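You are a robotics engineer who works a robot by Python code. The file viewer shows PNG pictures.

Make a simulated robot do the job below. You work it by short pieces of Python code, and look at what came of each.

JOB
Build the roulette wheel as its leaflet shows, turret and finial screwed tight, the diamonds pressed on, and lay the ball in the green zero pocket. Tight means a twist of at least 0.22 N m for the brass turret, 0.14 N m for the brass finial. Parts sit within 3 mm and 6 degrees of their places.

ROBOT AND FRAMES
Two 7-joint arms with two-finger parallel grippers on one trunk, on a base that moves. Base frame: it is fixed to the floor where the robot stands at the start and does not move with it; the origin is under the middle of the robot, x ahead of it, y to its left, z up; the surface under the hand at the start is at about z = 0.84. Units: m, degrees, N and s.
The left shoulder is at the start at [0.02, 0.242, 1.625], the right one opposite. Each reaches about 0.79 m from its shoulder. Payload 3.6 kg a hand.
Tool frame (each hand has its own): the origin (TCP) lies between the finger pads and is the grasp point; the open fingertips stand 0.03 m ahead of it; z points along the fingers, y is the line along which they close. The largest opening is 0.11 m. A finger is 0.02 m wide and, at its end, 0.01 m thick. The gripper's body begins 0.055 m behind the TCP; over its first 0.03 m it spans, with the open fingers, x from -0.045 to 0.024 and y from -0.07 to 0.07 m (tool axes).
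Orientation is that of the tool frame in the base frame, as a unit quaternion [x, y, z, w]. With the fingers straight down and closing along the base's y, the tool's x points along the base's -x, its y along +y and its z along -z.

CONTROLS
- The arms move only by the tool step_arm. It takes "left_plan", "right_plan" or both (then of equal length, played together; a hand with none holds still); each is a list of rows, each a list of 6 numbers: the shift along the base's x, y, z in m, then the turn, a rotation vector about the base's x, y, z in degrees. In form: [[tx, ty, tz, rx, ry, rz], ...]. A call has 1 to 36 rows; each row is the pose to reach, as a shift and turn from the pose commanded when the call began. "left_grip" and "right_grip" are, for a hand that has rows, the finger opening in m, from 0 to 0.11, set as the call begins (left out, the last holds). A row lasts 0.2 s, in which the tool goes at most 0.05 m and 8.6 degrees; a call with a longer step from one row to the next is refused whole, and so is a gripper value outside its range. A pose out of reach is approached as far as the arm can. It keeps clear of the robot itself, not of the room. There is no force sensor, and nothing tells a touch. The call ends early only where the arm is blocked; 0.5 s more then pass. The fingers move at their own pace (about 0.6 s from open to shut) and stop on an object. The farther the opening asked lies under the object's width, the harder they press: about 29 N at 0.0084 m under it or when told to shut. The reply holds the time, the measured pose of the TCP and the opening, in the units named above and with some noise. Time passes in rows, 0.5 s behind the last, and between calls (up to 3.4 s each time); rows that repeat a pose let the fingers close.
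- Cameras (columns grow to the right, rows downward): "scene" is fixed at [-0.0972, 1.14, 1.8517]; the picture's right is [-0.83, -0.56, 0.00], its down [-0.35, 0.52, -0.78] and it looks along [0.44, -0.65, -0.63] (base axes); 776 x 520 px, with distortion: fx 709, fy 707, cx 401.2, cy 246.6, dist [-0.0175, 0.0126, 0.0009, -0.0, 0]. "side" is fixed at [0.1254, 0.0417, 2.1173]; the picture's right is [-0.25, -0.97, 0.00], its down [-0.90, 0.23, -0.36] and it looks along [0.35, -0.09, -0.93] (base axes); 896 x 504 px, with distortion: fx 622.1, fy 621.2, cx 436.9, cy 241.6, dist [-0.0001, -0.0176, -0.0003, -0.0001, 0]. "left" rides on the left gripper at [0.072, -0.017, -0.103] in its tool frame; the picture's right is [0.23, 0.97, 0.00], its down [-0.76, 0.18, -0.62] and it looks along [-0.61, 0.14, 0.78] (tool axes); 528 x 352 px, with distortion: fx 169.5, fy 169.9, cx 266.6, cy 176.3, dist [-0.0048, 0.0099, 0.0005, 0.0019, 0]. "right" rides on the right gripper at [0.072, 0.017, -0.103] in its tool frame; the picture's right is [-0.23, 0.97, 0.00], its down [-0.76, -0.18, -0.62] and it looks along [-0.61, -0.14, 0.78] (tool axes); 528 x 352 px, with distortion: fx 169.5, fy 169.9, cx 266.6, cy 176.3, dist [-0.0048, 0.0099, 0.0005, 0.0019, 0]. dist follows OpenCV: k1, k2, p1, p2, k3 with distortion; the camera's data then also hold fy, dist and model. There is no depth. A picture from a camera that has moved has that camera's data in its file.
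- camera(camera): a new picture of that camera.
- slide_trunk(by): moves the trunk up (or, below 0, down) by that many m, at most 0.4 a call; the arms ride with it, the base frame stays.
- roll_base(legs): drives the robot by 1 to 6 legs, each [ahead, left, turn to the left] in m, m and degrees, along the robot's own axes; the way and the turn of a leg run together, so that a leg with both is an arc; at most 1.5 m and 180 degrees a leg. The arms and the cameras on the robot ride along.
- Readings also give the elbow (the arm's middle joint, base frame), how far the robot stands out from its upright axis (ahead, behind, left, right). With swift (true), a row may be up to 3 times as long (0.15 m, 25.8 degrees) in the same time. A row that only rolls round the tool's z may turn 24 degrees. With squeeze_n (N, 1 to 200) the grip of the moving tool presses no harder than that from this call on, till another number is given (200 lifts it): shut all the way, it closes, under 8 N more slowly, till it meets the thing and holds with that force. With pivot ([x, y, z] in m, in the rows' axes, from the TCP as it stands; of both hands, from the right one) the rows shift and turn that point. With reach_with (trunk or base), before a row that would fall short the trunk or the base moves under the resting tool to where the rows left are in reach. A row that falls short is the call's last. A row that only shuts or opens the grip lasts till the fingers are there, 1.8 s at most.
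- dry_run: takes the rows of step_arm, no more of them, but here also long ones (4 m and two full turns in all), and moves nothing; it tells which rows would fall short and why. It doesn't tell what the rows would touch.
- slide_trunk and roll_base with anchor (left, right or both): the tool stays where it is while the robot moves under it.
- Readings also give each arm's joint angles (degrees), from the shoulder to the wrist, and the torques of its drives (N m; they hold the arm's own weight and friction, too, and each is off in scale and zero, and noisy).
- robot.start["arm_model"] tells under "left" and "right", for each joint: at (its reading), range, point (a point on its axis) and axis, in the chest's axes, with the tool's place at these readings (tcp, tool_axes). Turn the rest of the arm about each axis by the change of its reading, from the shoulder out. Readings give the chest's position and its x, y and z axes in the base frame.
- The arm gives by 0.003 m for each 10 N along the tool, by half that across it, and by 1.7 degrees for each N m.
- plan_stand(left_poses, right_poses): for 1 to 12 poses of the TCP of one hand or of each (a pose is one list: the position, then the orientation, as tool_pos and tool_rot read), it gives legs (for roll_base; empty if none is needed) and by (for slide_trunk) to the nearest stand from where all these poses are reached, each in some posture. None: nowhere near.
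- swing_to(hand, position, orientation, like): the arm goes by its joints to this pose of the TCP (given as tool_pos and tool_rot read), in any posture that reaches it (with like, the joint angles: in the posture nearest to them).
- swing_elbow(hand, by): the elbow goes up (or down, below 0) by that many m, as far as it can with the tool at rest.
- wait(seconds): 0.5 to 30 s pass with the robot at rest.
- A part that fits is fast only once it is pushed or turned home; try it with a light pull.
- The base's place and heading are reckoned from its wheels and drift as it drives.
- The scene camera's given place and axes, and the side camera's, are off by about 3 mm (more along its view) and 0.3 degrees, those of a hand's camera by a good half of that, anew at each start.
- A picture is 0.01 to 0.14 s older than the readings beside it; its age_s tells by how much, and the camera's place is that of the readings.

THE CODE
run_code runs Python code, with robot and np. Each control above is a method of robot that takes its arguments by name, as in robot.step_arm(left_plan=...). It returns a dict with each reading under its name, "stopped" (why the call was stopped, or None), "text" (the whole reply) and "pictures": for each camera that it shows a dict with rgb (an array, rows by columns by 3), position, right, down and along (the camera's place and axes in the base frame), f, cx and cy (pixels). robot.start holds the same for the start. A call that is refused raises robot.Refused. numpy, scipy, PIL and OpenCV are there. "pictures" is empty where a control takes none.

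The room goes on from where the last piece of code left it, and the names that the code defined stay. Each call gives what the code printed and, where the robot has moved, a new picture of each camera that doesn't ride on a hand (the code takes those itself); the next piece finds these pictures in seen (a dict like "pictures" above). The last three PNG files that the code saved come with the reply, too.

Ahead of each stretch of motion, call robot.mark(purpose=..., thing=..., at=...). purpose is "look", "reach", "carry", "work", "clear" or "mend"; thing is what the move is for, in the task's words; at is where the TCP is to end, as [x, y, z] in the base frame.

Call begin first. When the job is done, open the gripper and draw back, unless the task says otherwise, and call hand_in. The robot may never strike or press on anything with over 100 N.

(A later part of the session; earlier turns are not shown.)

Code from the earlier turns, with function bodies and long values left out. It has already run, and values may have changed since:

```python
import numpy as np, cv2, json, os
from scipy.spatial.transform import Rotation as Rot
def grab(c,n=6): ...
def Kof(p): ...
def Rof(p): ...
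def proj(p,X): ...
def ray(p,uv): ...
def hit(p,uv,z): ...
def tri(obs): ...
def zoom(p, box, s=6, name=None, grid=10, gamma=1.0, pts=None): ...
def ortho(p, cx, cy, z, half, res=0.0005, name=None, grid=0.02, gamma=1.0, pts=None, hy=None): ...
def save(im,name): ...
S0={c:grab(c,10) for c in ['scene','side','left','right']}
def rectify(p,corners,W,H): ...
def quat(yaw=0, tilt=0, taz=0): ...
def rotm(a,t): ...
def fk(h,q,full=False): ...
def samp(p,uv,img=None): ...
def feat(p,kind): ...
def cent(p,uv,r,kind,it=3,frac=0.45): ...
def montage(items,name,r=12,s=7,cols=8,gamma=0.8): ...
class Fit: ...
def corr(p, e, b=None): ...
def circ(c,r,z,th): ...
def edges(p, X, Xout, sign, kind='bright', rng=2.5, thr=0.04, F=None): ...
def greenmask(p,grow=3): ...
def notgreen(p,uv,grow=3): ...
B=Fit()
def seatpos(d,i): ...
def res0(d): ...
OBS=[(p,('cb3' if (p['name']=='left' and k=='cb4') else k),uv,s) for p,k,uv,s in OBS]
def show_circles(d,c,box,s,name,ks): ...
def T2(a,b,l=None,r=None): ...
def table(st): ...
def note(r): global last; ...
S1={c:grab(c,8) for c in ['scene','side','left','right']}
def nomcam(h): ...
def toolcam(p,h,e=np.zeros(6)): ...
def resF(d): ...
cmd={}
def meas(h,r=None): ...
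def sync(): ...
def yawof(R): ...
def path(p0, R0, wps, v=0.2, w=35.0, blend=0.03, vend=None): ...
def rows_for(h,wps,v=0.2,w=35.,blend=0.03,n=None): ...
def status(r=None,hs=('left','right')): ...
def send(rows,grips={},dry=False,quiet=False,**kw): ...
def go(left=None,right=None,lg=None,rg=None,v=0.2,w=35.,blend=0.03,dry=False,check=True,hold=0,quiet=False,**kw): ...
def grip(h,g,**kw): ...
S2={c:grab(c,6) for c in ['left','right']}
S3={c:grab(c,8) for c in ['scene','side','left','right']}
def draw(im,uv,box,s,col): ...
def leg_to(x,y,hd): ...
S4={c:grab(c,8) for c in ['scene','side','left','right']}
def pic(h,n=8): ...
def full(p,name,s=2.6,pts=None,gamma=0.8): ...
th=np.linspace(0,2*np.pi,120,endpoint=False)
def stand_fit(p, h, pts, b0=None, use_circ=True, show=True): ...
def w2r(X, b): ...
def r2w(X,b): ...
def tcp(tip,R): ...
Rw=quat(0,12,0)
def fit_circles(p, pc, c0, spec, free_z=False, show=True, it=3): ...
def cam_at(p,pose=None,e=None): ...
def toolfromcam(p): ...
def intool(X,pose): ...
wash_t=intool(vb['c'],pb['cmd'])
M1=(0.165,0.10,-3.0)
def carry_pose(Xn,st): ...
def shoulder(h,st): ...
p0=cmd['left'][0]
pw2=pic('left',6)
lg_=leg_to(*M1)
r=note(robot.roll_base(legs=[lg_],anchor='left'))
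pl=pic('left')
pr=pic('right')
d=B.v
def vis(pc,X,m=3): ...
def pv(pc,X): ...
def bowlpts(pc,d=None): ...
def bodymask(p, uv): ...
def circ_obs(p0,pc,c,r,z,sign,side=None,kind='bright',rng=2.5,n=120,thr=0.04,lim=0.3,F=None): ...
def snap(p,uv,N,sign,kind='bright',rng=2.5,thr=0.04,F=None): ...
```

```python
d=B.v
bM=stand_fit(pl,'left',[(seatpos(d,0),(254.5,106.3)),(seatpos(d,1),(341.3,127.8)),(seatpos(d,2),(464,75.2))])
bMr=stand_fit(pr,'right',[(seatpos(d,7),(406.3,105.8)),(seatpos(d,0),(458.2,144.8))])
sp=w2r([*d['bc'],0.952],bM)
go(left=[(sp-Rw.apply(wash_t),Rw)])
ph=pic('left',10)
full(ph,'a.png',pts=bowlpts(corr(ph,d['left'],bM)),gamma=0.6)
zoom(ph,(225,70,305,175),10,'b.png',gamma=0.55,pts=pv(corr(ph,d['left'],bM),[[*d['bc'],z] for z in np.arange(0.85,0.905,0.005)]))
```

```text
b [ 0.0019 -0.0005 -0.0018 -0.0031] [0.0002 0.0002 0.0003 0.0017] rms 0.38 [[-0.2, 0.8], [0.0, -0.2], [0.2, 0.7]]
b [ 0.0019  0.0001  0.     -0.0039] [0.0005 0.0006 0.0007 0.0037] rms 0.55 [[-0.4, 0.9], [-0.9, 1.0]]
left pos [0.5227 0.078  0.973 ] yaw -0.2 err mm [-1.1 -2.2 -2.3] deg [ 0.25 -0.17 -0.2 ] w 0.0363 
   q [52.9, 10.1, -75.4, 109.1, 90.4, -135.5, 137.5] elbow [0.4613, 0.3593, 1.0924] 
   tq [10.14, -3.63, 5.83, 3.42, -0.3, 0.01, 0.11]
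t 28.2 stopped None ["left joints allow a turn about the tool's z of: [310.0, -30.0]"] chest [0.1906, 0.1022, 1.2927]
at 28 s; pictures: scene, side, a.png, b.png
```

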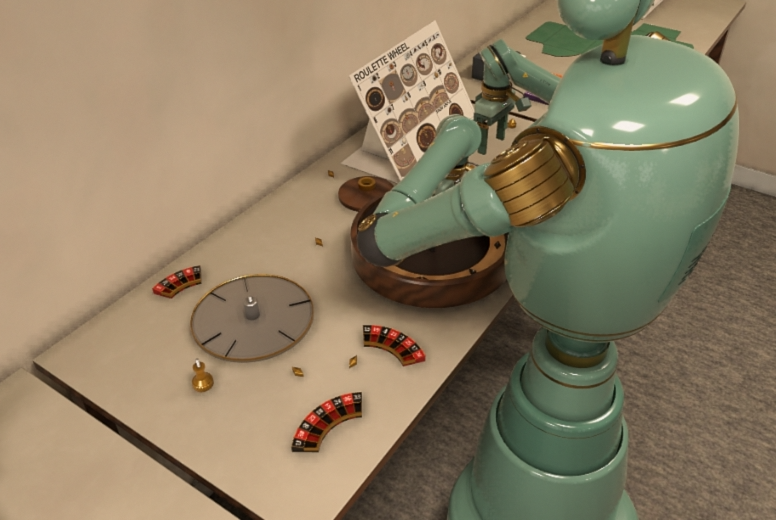

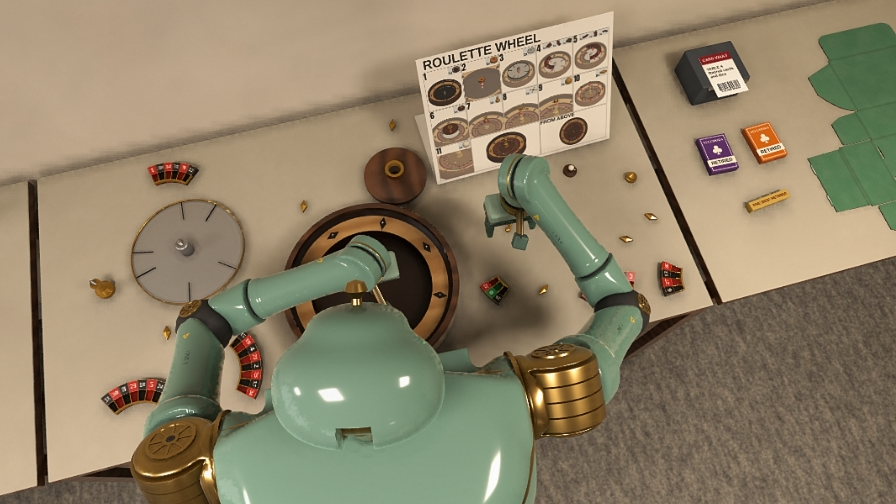

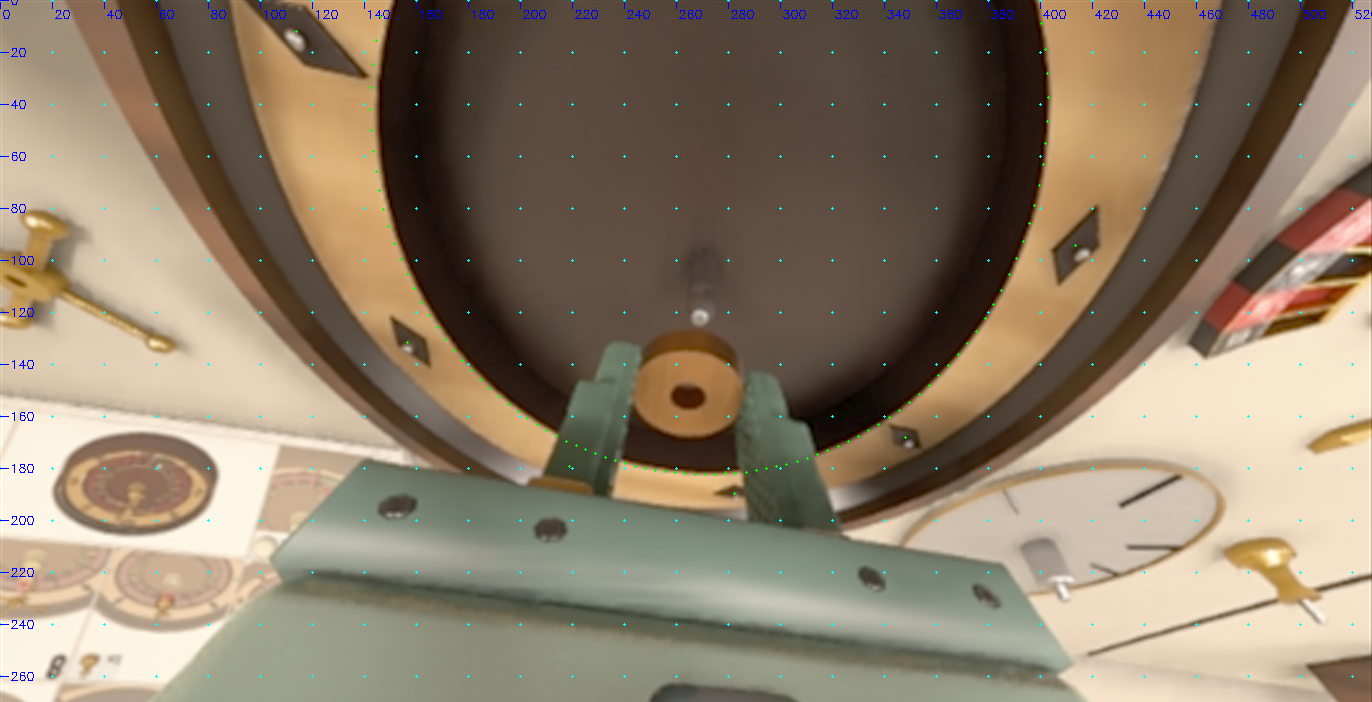

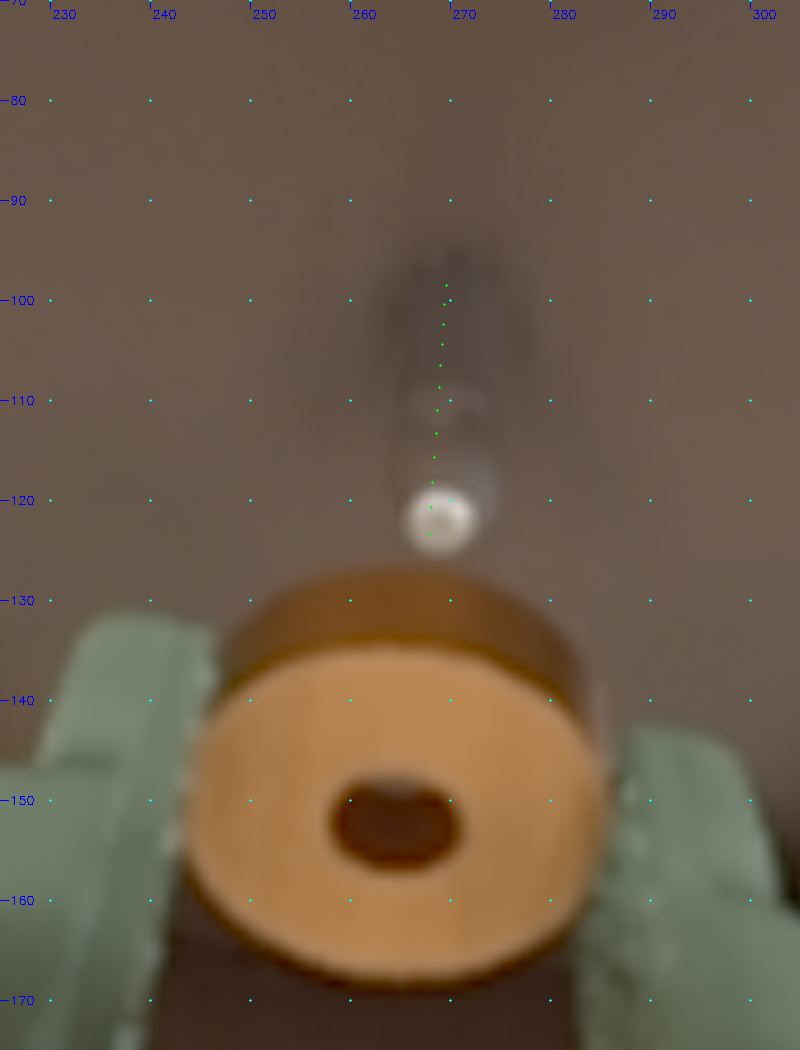

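```python
B.add('rh',[0.014,0.007,0.0],[0.002,0.002,0.1])
def seatcorners(d,i):
    r,z,a=d['seat']; an=a+i*np.pi/4; er=np.array([np.cos(an),np.sin(an),d['rh'][2]]); et=np.array([-np.sin(an),np.cos(an),0])
    c=circ(d['bc'],r,z,an); A,Bv=(er,et) if i%2==0 else (et,-er)
    return np.array([c+A*d['rh'][0],c+Bv*d['rh'][1],c-A*d['rh'][0],c-Bv*d['rh'][1]])
TS=np.array([0.3,0.5,0.7])
def seatedgepts(d,seats=range(8)):
    out=[];tg=[];cs=[]
    for i in seats:
        C=seatcorners(d,i)
        for j in range(4):
            for t in TS: out.append(C[j]*(1-t)+C[(j+1)%4]*t); tg.append(C[(j+1)%4]-C[j]); cs.append(C.mean(0))
    return np.array(out),np.array(tg),np.array(cs)
def line_obs(p0,pc,X,Tg,Cn,sign,kind='bright',rng=1.5,thr=0.04,F=None,minlen=0,green=True):
    v0=vis(pc,X,5); uv=np.where(v0[:,None],proj(pc,X),10.); T=np.where(v0[:,None],proj(pc,X+Tg*0.01)-uv,1.)
    N=np.c_[T[:,1],-T[:,0]]; N/=np.linalg.norm(N,axis=1)[:,None]+1e-12
    dd=((uv-np.where(v0[:,None],proj(pc,Cn),0))*N).sum(1); N*=np.where(dd<0,-1,1)[:,None]
    uv,ok=snap(pc,uv,N,sign,kind,rng,thr,F); ok&=v0&bodymask(p0,uv)&(np.abs(dd)>minlen)
    if green: ok&=notgreen(p0,uv)
    return np.nonzero(ok)[0],uv[ok],N[ok]
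def bowl_obs(p,pc,d,rng=1.5,seats=range(8),circles=('c_in','c_out')):
    E=[]
    for k,sg,side in [('c_in',1,None),('c_out',-1,'far')]:
        if k in circles: E.append((k,)+circ_obs(p,pc,d['bc'],*d[k],sg,side,rng=rng,n=120,thr=0.06))
    X,Tg,Cn=seatedgepts(d); i,uv,N=line_obs(p,pc,X,Tg,Cn,1,rng=rng,thr=0.06,minlen=1.8)
    m=np.isin(i//12,list(seats)); E.append(('seat',i[m],uv[m],N[m]))
    return E
def bowl_res(pc,d,E,SP=None,eb=0.):
    SP=seatedgepts(d)[0] if SP is None else SP
    return [(((proj(pc,SP[t] if k=='seat' else circ(d['bc'],*d[k],t))-uv)*N).sum(1)+(eb if k!='c_out' else -eb))/0.6 for k,t,uv,N in E if len(t)]
GP=[(S0['left'],None),(S0['right'],None),(S1['left'],None),(S1['right'],None),(S2['left'],None),(S2['right'],None),(S3['left'],None),(S3['right'],None),(S4['left'],'bT'),(pw2,'bT'),(pl,'bM'),(pr,'bM'),(ph,'bM'),(S3['side'],None),(S0['scene'],None)]
B.add('bT',[0.0026,-0.0005,0,0],[0.008,0.008,0.0002,0.01],mu=np.zeros(4)); B.add('bM',[0.0019,-0.0003,0,-0.003],[0.008,0.008,0.0002,0.01],mu=np.zeros(4))
B.add('eb',[0,0,0,0],0.3)
CI={'left':0,'right':1,'side':2,'scene':3}
for i,(p,b) in enumerate(GP):
    if p['name'] in('left','right'): B.add('n%d'%i,np.zeros(6),[0.0005]*3+[0.0012]*3)
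def gcam(d,i):
    p,b=GP[i]; e=d[p['name']]+(d['n%d'%i] if 'n%d'%i in d else 0); return corr(p,e,d[b] if b else None)
def res0b(d):
    cams={'left':gcam(d,0),'right':gcam(d,1),'side':corr(S0['side'],d['side']),'scene':corr(S0['scene'],d['scene'])}
    return [(proj(cams[p['name']],seatpos(d,int(k[1])) if k[0]=='s' else d[k])-uv)/0.5 for p,k,uv,sg in OBS]
def resG(d):
    SP=seatedgepts(d)[0]; out=res0b(d)+resF(d)
    for i,E in GE.items(): out+=bowl_res(gcam(d,i),d,E,SP,d['eb'][CI[GP[i][0]['name']]])
    return out
import time; t0=time.time()
free=[k for k in B.v if k not in('c_bot','c_top')]
for it in range(2):
    GE={i:bowl_obs(GP[i][0],gcam(B.v,i),B.v,rng=2.5 if it==0 else 1.5) for i in range(len(GP))}
    d=B.solve(resG,free=free,nfev=8)
for k in ['left','right','pad','bc','seat','rh','c_in','c_out','bT','bM','eb','d5','d3']: print(k,d[k].round(4),B.sd[k].round(4))
print(B.rms,time.time()-t0)
for i,E in GE.items():
    r=bowl_res(gcam(d,i),d,E); print(i,[len(e[1]) for e in E],np.round([np.sqrt(np.mean(x**2))*.6 for x in r],2),(d['n%d'%i]*1000).round(1) if 'n%d'%i in d else '')
```

```text
left [ 0.002   0.0011 -0.0041 -0.0012 -0.0013  0.0016] [0.0002 0.0004 0.0008 0.0011 0.0011 0.0009]
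right [ 0.     -0.0009  0.0023 -0.0023  0.0001  0.0001] [0.0002 0.0004 0.0008 0.0012 0.0011 0.001 ]
pad [0.0094 0.0554 0.0299] [0.0001 0.0003 0.0004]
bc [0.5313 0.0798] [0.0006 0.0004]
seat [ 0.1419  0.8907 -0.3896] [0.0002 0.0009 0.001 ]
rh [0.0158 0.0079 0.0721] [0.0003 0.0001 0.0099]
c_in [0.1253 0.8874] [0.0002 0.0009]
c_out [0.1579 0.8917] [0.0002 0.0009]
bT [ 0.0019 -0.0003 -0.      0.0022] [0.0006 0.0006 0.0002 0.0015]
bM [ 0.0016 -0.0006 -0.     -0.002 ] [0.0005 0.0005 0.0002 0.0014]
eb [-0.1322  0.0139 -0.0781 -0.0872] [0.0484 0.041  0.0465 0.0454]
d5 [ 0.4469 -0.2718  0.8421] [0.001  0.001  0.0019]
d3 [0.5562 0.5136 0.8432] [0.0011 0.0011 0.0016]
0.37541071384892416 39.62133860588074
0 [95, 26, 68] [0.25 0.3  0.28] [ 0.4 -0.1 -0.2  0.3  0.3  0.5]
1 [94, 23, 59] [0.11 0.29 0.28] [-0.1  0.1  0.3 -0.8  0.3 -0.3]
2 [45, 0, 33] [0.18 0.17] [ 0.1 -0.2 -0.1  0.4  0.  -0.2]
3 [36, 7, 9] [0.15 0.15 0.27] [ 0.6  0.1 -0.5  0.4  1.2  0.6]
4 [47, 19, 35] [0.21 0.21 0.25] [ 0.2 -0.1  0.1  0.   0.5  0.4]
5 [98, 28, 72] [0.11 0.19 0.28] [-0.3  0.1 -0.  -0.2 -0.4 -0.3]
6 [19, 0, 24] [0.12 0.54] [-0.2 -0.1 -0.2  0.4  0.2 -0.2]
7 [32, 6, 13] [0.12 0.22 0.49] [-0.2  0.1  0.4  0.1 -1.5 -0. ]
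8 [49, 48, 42] [0.22 0.21 0.39] [ 0.1  0.5  0.  -0.5  0.4  0.3]
9 [48, 41, 36] [0.13 0.24 0.34] [-0.  -0.5 -0.1  0.7 -0.3 -0.3]
10 [48, 39, 36] [0.12 0.35 0.36] [ 0.4 -0.1  0.4 -0.2  0.  -0.4]
11 [36, 11, 24] [0.17 0.18 0.51] [ 0.1  0.4 -0.1 -0.6  0.3  0.6]
12 [72, 49, 45] [0.17 0.25 0.3 ] [-0.4 -0.5 -0.3 -0.3 -1.1  0. ]
13 [120, 63, 96] [0.13 0.13 0.22] 
14 [120, 47, 86] [0.16 0.2  0.39]
at 28 s; pictures: none, as the robot has not moved
```

```python
def moveb(q,b): return corr(q,np.zeros(6),b)
def locate_bowl(p,b0,seats=range(8),circles=('c_in','c_out'),show=True,tilt=True):
    # transform from the commanded frame of this picture to the world; the tool may also be tilted a little about the TCP
    d=B.v; F=Fit(); F.add('b',b0,[0.004,0.004,0.002,0.008]); F.add('t',[0,0],0.003 if tilt else 1e-6); SP=seatedgepts(d)[0]
    def cam(v):
        pos,R=p['cmd']; return moveb(cam_at(p,(pos,Rot.from_rotvec([*v['t'],0])*R)),v['b'])
    for it in range(3):
        E=bowl_obs(p,cam(F.v),d,rng=3.5 if it==0 else 1.5,seats=seats,circles=circles)
        F.solve(lambda v:bowl_res(cam(v),d,E,SP,d['eb'][CI[p['name']]]))
    if show: print('b mm',(F.v['b']*1000).round(2),'sd',(F.sd['b']*1000).round(2),'tilt deg',np.degrees(F.v['t']).round(2),'rms %.2f'%F.rms,[len(e[1]) for e in E])
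    p['b']=F.v['b']; p['cam']=cam(F.v)
    return F.v['b']
bc_=locate_bowl(ph,B.v['bM']+[-0.001,-0.002,-0.002,0])
print('spindle cmd frame',w2r([*B.v['bc'],0.903],bc_))
print('tip by ray',[w2r(hit(ph['cam'],(269.0,122.2),z),bc_).round(4) for z in (0.9,0.902,0.904)])
C0={c:corr(S0[c],B.v[c]) for c in S0}
print(tri([(C0['scene'],(432.7,232.3)),(C0['left'],(262.4,169.8)),(C0['right'],(458,110)),(ph['cam'],(269.0,122.2))]))
# washer in the hand, now
W0=cmd['left'][0]+cmd['left'][1].apply(wash_t)
vv=fit_circles(ph,cam_at(ph),W0,{'hole':(0.006,0,1,None,'bright',0.0003),'top':(0.0185,0,-1,None,'bright',0.0003)})
print(intool(vv['c'],cmd['left']),wash_t)
```

```text
b mm [ 0.66 -2.64 -1.18 -6.63] sd [0.21 0.28 0.08 1.24] tilt deg [ 0.13 -0.15] rms 0.39 [72, 50, 45]
spindle cmd frame [0.53066146 0.08241205 0.90417691]
tip by ray [array([0.5326, 0.0829, 0.9012]), array([0.5313, 0.0826, 0.9032]), array([0.53  , 0.0824, 0.9052])]
(array([0.53069294, 0.07955573, 0.90321951]), [array([0.15, 0.01]), array([ 0.24, -0.03]), array([-0.14,  0.47]), array([-0.2 , -0.46])])
{'c': [0.5295, 0.08, 0.9538], 'hole': [0.006, -0.0], 'top': [0.019, 0.0]} sd [0.0001 0.0001 0.    ] rms 0.33 [72, 47]
[-0.0011179  -0.00019881  0.02226328] [-0.00109525 -0.00023107  0.02225855]
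at 28 s; pictures: none, as the robot has not moved
```

```python
F=Fit(); F.add('f',[0.1253,0.852],[0.0005,0.005])
for it in range(3):
    E=[(q,)+circ_obs(q,q,B.v['bc'],*F.v['f'],-1,'far',rng=3 if it==0 else 2,thr=0.004,lim=0.1) for q in [ph['cam'],gcam(B.v,8),gcam(B.v,11),gcam(B.v,1)]]
    F.solve(lambda v:[((proj(q,circ(B.v['bc'],*v['f'],t))-uv)*N).sum(1)/0.6 for q,t,uv,N in E if len(t)])
print('floor',F.v['f'],F.sd['f'],F.rms,[len(e[1]) for e in E])
sp=np.array([0.5307,0.0824,0]); off=Rw.apply(wash_t)
go(left=[(sp+[0,0,0.925]-off,Rw),(sp+[0,0,0.904]-off,Rw)],v=0.05,blend=0.005)
p=pic('left'); b=locate_bowl(p,bc_); print(w2r([*B.v['bc'],0.903],b))
zoom(p,(225,105,305,185),10,'a.png',gamma=0.6)
```

```text
floor [0.12485264 0.85395194] [0.00012227 0.00022172] 0.849192206544392 [48, 50, 17, 63]
left pos [0.5228 0.0812 0.9262] yaw -0.2 err mm [-2.2 -1.4  0.7] deg [ 0.02 -0.06 -0.23] w 0.0363 
   q [46.1, 10.8, -75.1, 104.9, 77.4, -126.9, 127.1] elbow [0.4374, 0.3607, 1.0642] 
   tq [9.7, -1.27, 5.0, 3.47, -0.64, -0.52, 0.09]
t 29.8 stopped None ["left joints allow a turn about the tool's z of: [300.0, -70.0]"] chest [0.1905, 0.1019, 1.2926]
b mm [-0.05 -2.51  0.58 -7.56] sd [0.13 0.18 0.06 1.07] tilt deg [0.   0.01] rms 0.48 [57, 41, 44]
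[0.53137386 0.08228933 0.90242446]
at 30 s; pictures: scene, side, a.png
```

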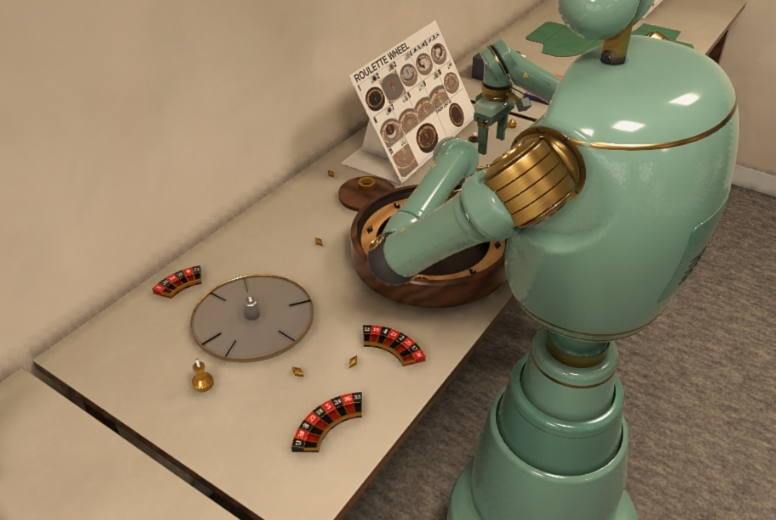

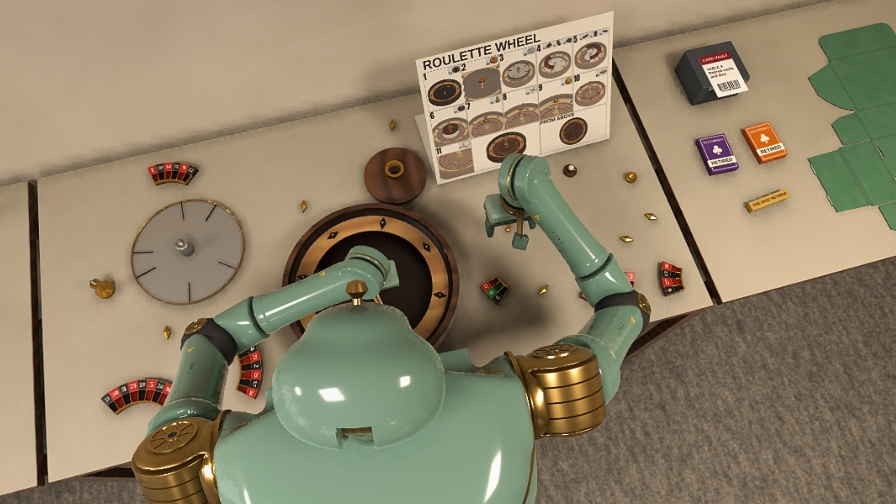

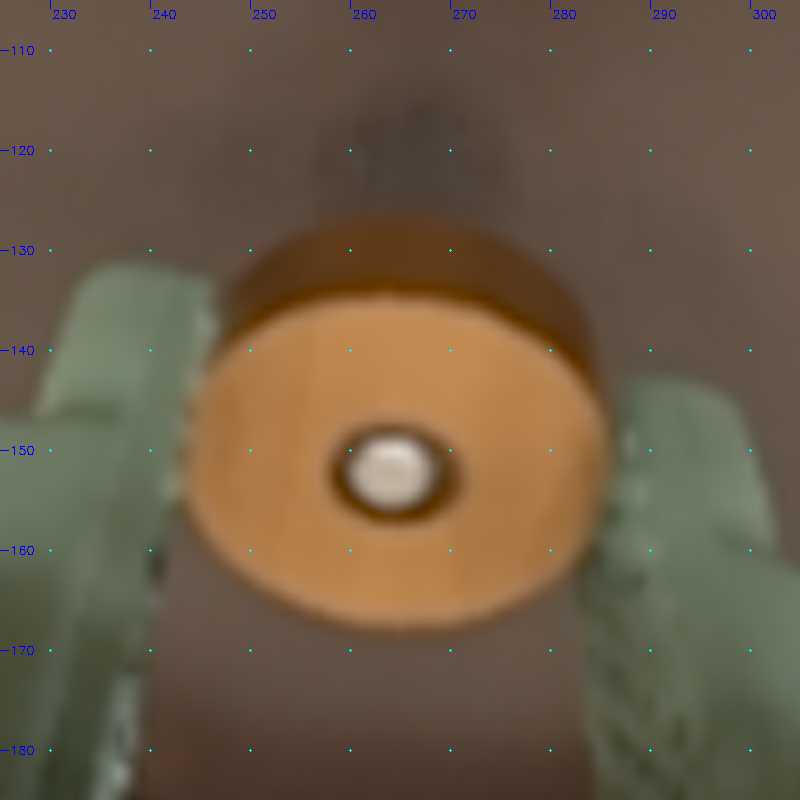

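```python
sp=np.array([0.5311,0.0823,0])
go(left=[(sp+[0,0,0.8655]-off,Rw)],v=0.04)
p=pic('left'); b=locate_bowl(p,b); print(w2r([*B.v['bc'],0.866],b))
zoom(p,(225,105,305,205),9,'a.png',gamma=0.6)
```

```text
left pos [0.5238 0.0814 0.8885] yaw -0.2 err mm [-1.6 -1.1  1.5] deg [ 0.14  0.07 -0.22] w 0.0363 
   q [43.3, 10.7, -76.6, 99.8, 69.1, -118.3, 120.2] elbow [0.4275, 0.3633, 1.0569] 
   tq [10.36, -1.75, 5.29, 3.19, -1.17, -0.74, 0.13]
t 31.5 stopped None ["left joints allow a turn about the tool's z of: [300.0, -70.0]"] chest [0.188, 0.1022, 1.2941]
b mm [ -0.27  -2.77   1.26 -10.37] sd [0.1  0.12 0.06 1.2 ] tilt deg [0.08 0.02] rms 0.53 [41, 19, 15]
[0.5315786  0.08254003 0.86473799]
at 31 s; pictures: scene, side, a.png
```

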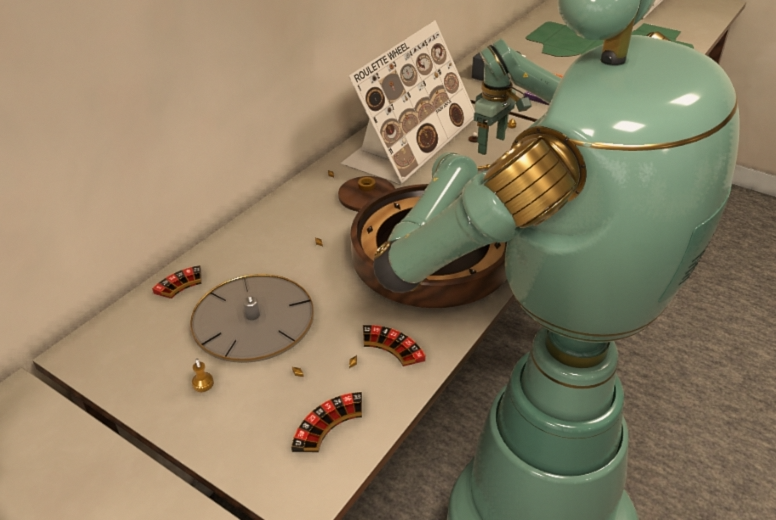

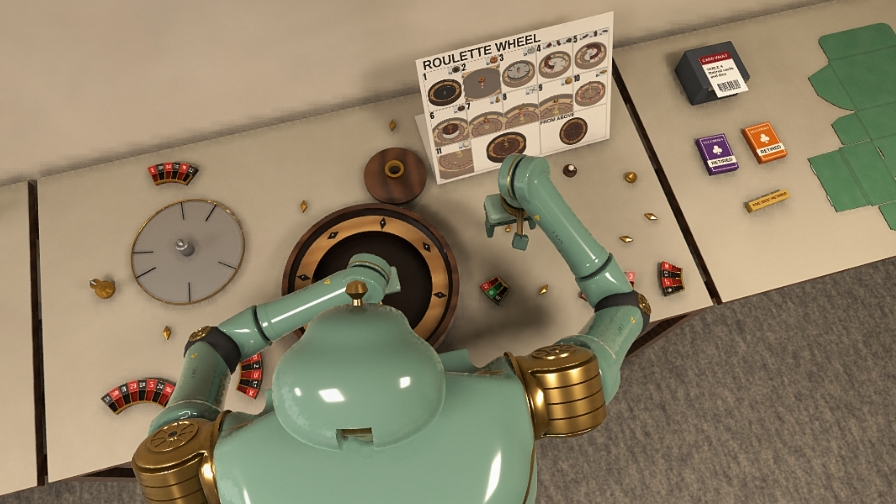

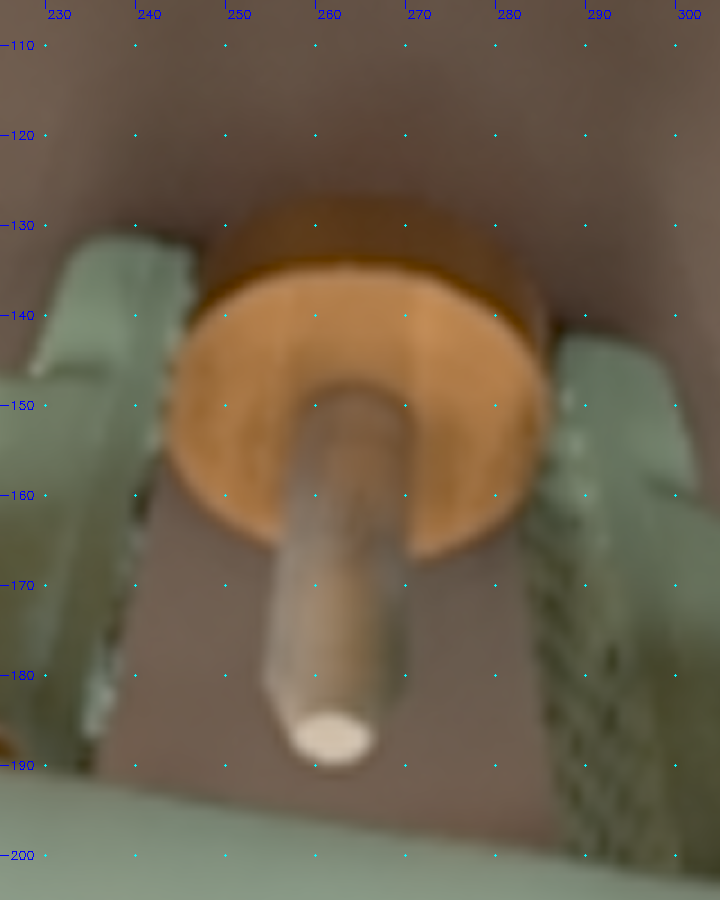

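```python
go(left=[(cmd['left'][0]+[0.0003,0.0002,-0.0028],Rw)],v=0.02)
p=pic('left'); b=locate_bowl(p,b); print('washer top world',r2w(cmd['left'][0]+off,b))
```

```text
left pos [0.5237 0.0813 0.8885] yaw -0.2 err mm [-2.  -1.4  4.3] deg [ 0.14 -0.06 -0.22] w 0.0365 
   q [43.3, 10.7, -76.6, 99.6, 68.9, -118.2, 120.1] elbow [0.4275, 0.3633, 1.0569] 
   tq [8.11, -0.86, 4.07, 0.87, -0.88, -0.22, 0.11]
t 32.1 stopped None ["left joints allow a turn about the tool's z of: [300.0, -80.0]"] chest [0.189, 0.1027, 1.2952]
b mm [ -0.58  -2.99   3.94 -10.82] sd [0.1  0.12 0.06 1.21] tilt deg [ 0.13 -0.09] rms 0.58 [40, 19, 15]
washer top world [0.53084624 0.07954971 0.86664036]
at 32 s; pictures: scene, side
```

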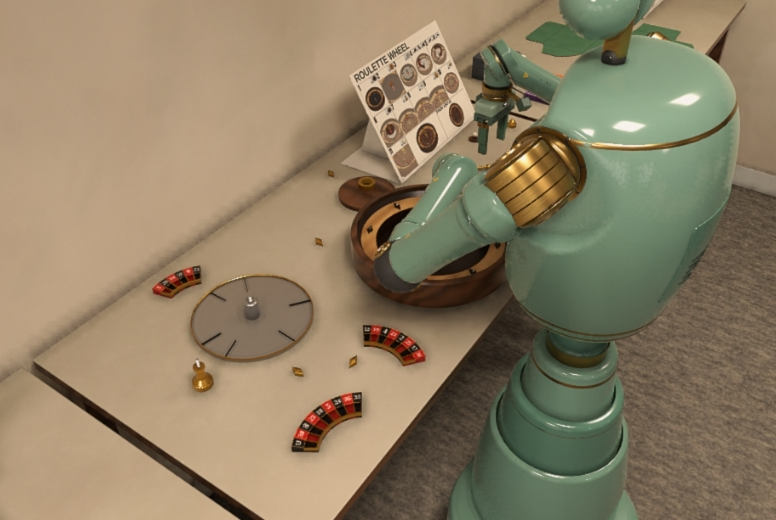

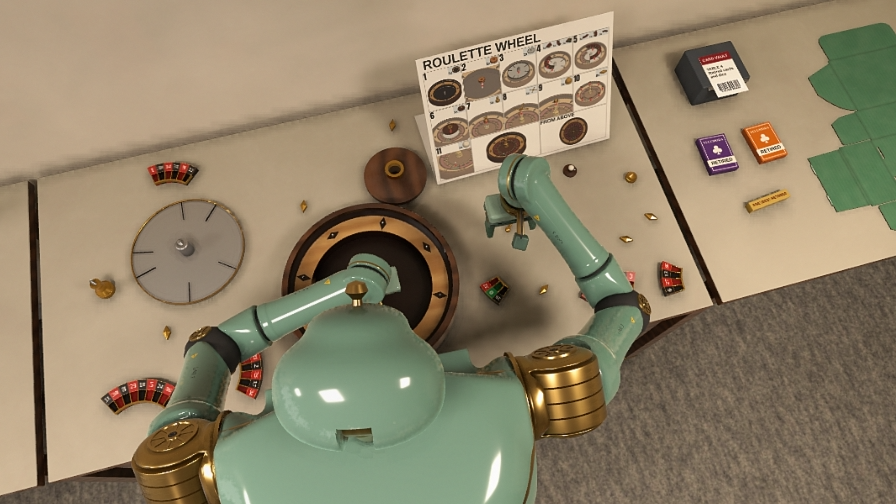

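```python
bM=B.v['bM'].copy()
C0={c:corr(S0[c],B.v[c]) for c in S0}
Xh=T2((181.2,244.2),(250.1,301.3))[0]; print('hub top',Xh)
bcmd=np.array([0.0005,-0.0022,0,-0.002])
robot.mark(purpose='clear',thing='bearing washer',at=[0.524,0.082,0.96])
p0=cmd['left'][0]
send({'left':[[0,0,0.003,0,0,0],[0,0,0.003,0,0,0]]},{'left':0.055},quiet=True)
hub=w2r(Xh,bcmd)
robot.mark(purpose='reach',thing='rotor',at=[hub[0],hub[1],0.885])
Rr=quat(0)
go(left=[([p0[0],p0[1],0.985],None),([0.66,0.33,0.985],Rr),([hub[0],hub[1],0.955],Rr)],blend=0.04,lg=0.055)
prot=pic('left',10); full(prot,'a.png',gamma=0.8)
zoom(prot,(225,85,305,175),10,'b.png',gamma=0.9)
```

```text
hub top [0.7269 0.4504 0.8829]
left pos [0.7264 0.4531 0.9535] yaw -0.2 err mm [ 0.7  0.1 -1.5] deg [-0.23 -0.11 -0.23] w 0.0554 
   q [52.1, 36.4, -37.9, 65.5, 90.0, -116.8, 53.6] elbow [0.4426, 0.505, 1.139] 
   tq [13.13, 4.76, 4.71, 3.71, -0.09, 0.16, 0.19]
t 36.3 stopped None ["left joints allow a turn about the tool's z of: [220.0, -120.0]"] chest [0.1901, 0.1028, 1.2955]
at 36 s; pictures: scene, side, a.png, b.png
```

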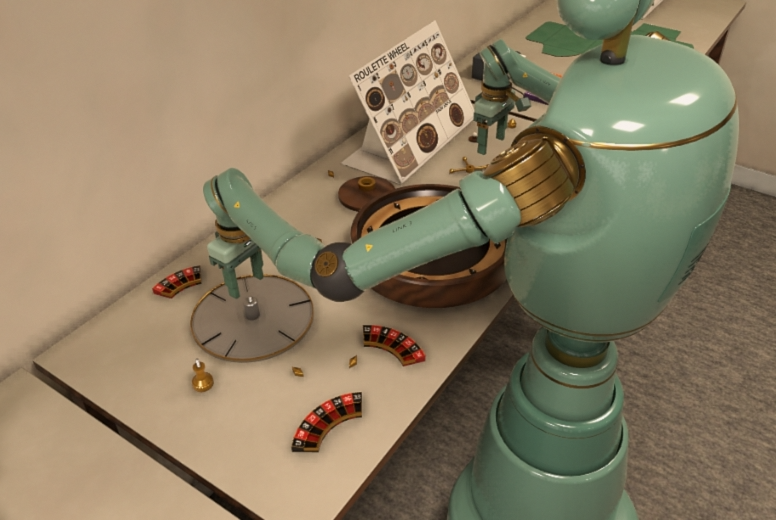

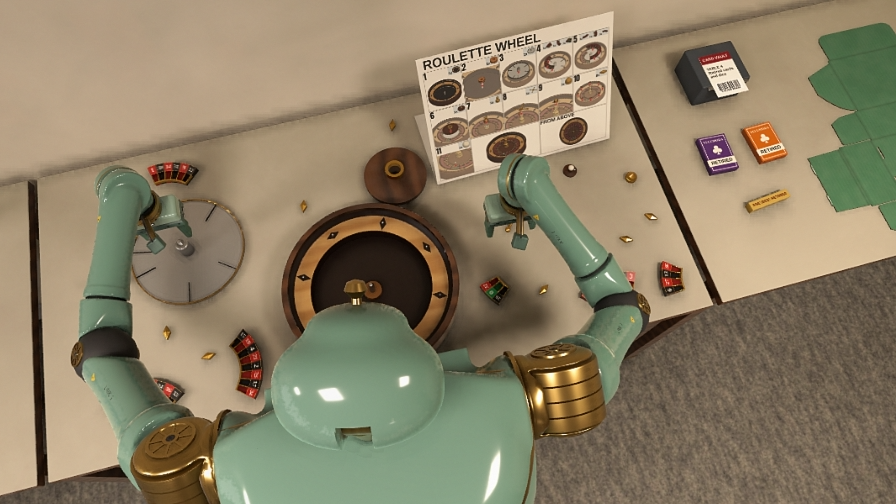

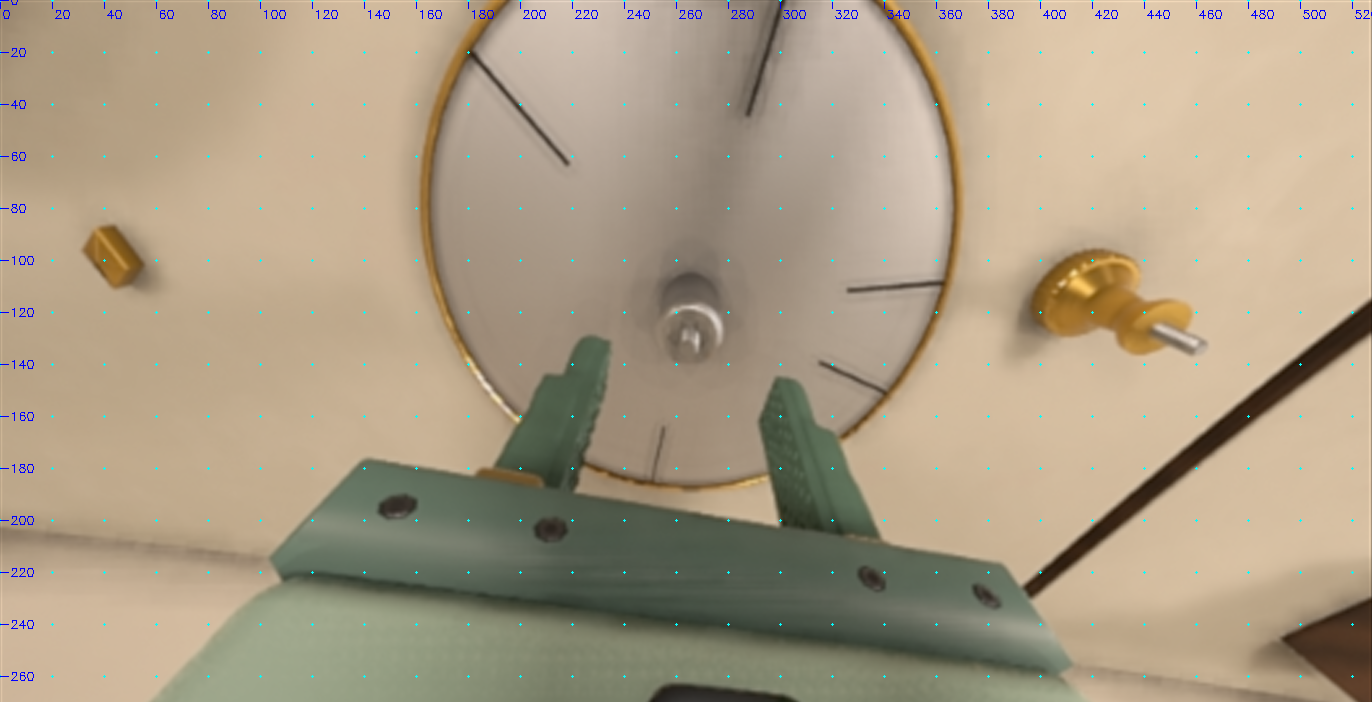

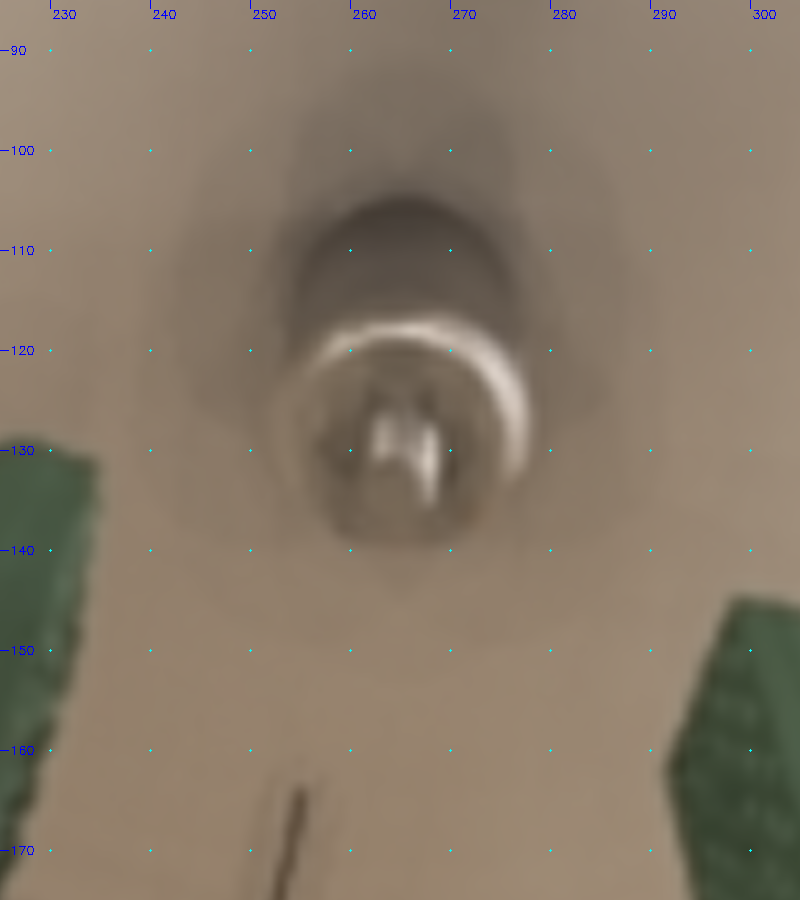

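```python
PK=2*np.pi/37
# pockets clockwise from the start of segment A (26): A3 B8 C4 D9 E6 F7
SEG={'A':(0,3),'B':(3,8),'C':(11,4),'D':(15,9),'E':(24,6),'F':(30,7)}
RIBK=np.array([0,3,11,15,24,30])
def ridge_obs(p0,pc,X,Tg,rng=2.0,thr=0.03,sign=-1,kind='bright',wd=1.6):
    v0=vis(pc,X,6); uv=np.where(v0[:,None],proj(pc,X),10.); T=np.where(v0[:,None],proj(pc,X+Tg*0.001)-uv,1.)
    N=np.c_[T[:,1],-T[:,0]]; N/=np.linalg.norm(N,axis=1)[:,None]+1e-12
    k=int(wd/0.1); s=np.arange(-int(rng/0.1)-k,int(rng/0.1)+k+1)*0.1
    v=samp(p0,uv[:,None]+s[None,:,None]*N[:,None],feat(p0,kind))
    g=sign*(v[:,k:-k]-0.5*(v[:,:-2*k]+v[:,2*k:])); ss=s[k:-k]; i=g.argmax(1)
    ok=v0&(g.max(1)>thr)&(i>0)&(i<len(ss)-1); uv=uv+ss[i][:,None]*N
    ok&=bodymask(p0,uv)&notgreen(p0,uv)
    return np.nonzero(ok)[0],uv[ok],N[ok]
RR=np.linspace(0.08,0.113,8)
def ribpts(c,a0,z):
    an=np.repeat(a0-RIBK*PK,len(RR)); r=np.tile(RR,6)
    return np.stack([c[0]+r*np.cos(an),c[1]+r*np.sin(an),np.full(len(r),z)],-1),np.stack([np.cos(an),np.sin(an),0*an],-1)
X=hit(C0['side'],[(155.2,267.3),(152.6,251.5),(183.4,219.3)],0.846); print(np.degrees(np.arctan2(X[:,1]-0.451,X[:,0]-0.7275)),np.hypot(X[:,1]-0.451,X[:,0]-0.7275))
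a0=np.arctan2(X[0,1]-0.451,X[0,0]-0.7275)
views=[('side',S0['side'],C0['side']),('scene',S0['scene'],C0['scene']),('s4',S4['left'],gcam(B.v,8)),('pl',pl,gcam(B.v,10)),('prot',prot,corr(prot,B.v['left'],B.v['bM']))]
RF=Fit(); RF.add('c',[0.7277,0.451]); RF.add('a',[a0]); RF.add('zr',[0.847]); RF.add('rim',[0.121,0.848]); RF.add('bot',[0.1225,0.840])
for n,_,_ in views: RF.add(n,np.zeros(6),[0.0007]*3+[0.001]*3)
def ringpts(c,r,z,n=90):
    t=np.linspace(0,2*np.pi,n,endpoint=False); return circ(c,r,z,t),np.stack([-np.sin(t),np.cos(t),0*t],-1)
for it in range(3):
    v=RF.v; E=[]
    for n,p_,pc in views:
        pc2=corr(pc,v[n]); 
        E.append((n,pc,ridge_obs(p_,pc2,*ribpts(v['c'],v['a'][0],v['zr'][0]),rng=3 if it==0 else 1.5),ridge_obs(p_,pc2,*ringpts(v['c'],*v['rim']),rng=3 if it==0 else 1.5,sign=1,kind='gold',wd=2.5,thr=0.06)))
    def res(v):
        o=[]
        for n,pc,(i,uv,N),(j,uv2,N2) in E:
            pc2=corr(pc,v[n]); o.append(((proj(pc2,ribpts(v['c'],v['a'][0],v['zr'][0])[0][i])-uv)*N).sum(1)/0.4); o.append(((proj(pc2,ringpts(v['c'],*v['rim'])[0][j])-uv2)*N2).sum(1)/0.6)
        return o
    RF.solve(res,free=[k for k in RF.v if k!='bot'],show=it==2)
zoom(prot,(150,0,250,100),10,'a.png',gamma=0.9)
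zoom(pl,(385,110,528,250),9,'b.png',gamma=0.9)
zoom(pr,(0,0,330,120),4.4,'c.png',gamma=0.7)
```

```text
[107.36909763  77.94790508   0.25873882] [0.07517815 0.07550378 0.0755694 ]
c [0.7274 0.4502] +- [0.0005 0.0005]
a [1.878] +- [0.0008]
zr [0.8479] +- [0.0005]
rim [0.121  0.8467] +- [0.0001 0.0005]
side [-0.      0.      0.0002 -0.      0.      0.0001] +- [0.0006 0.0006 0.0007 0.0006 0.0005 0.0008]
scene [ 0.0002  0.0001 -0.0003  0.0003  0.0002  0.0001] +- [0.0006 0.0006 0.0007 0.0005 0.0005 0.0008]
s4 [ 0.0002 -0.0001  0.0002 -0.0001  0.0001 -0.0002] +- [0.0006 0.0005 0.0006 0.0008 0.0008 0.0009]
pl [ 0.0003 -0.0003  0.0002  0.0002 -0.0007 -0.0001] +- [0.0006 0.0005 0.0006 0.0008 0.0008 0.0008]
prot [-0.0006  0.0006 -0.0003 -0.      0.0001 -0.0005] +- [0.0005 0.0005 0.0005 0.0009 0.0009 0.0008]
rms 0.4088562502680617 556
at 36 s; pictures: a.png, b.png, c.png
```

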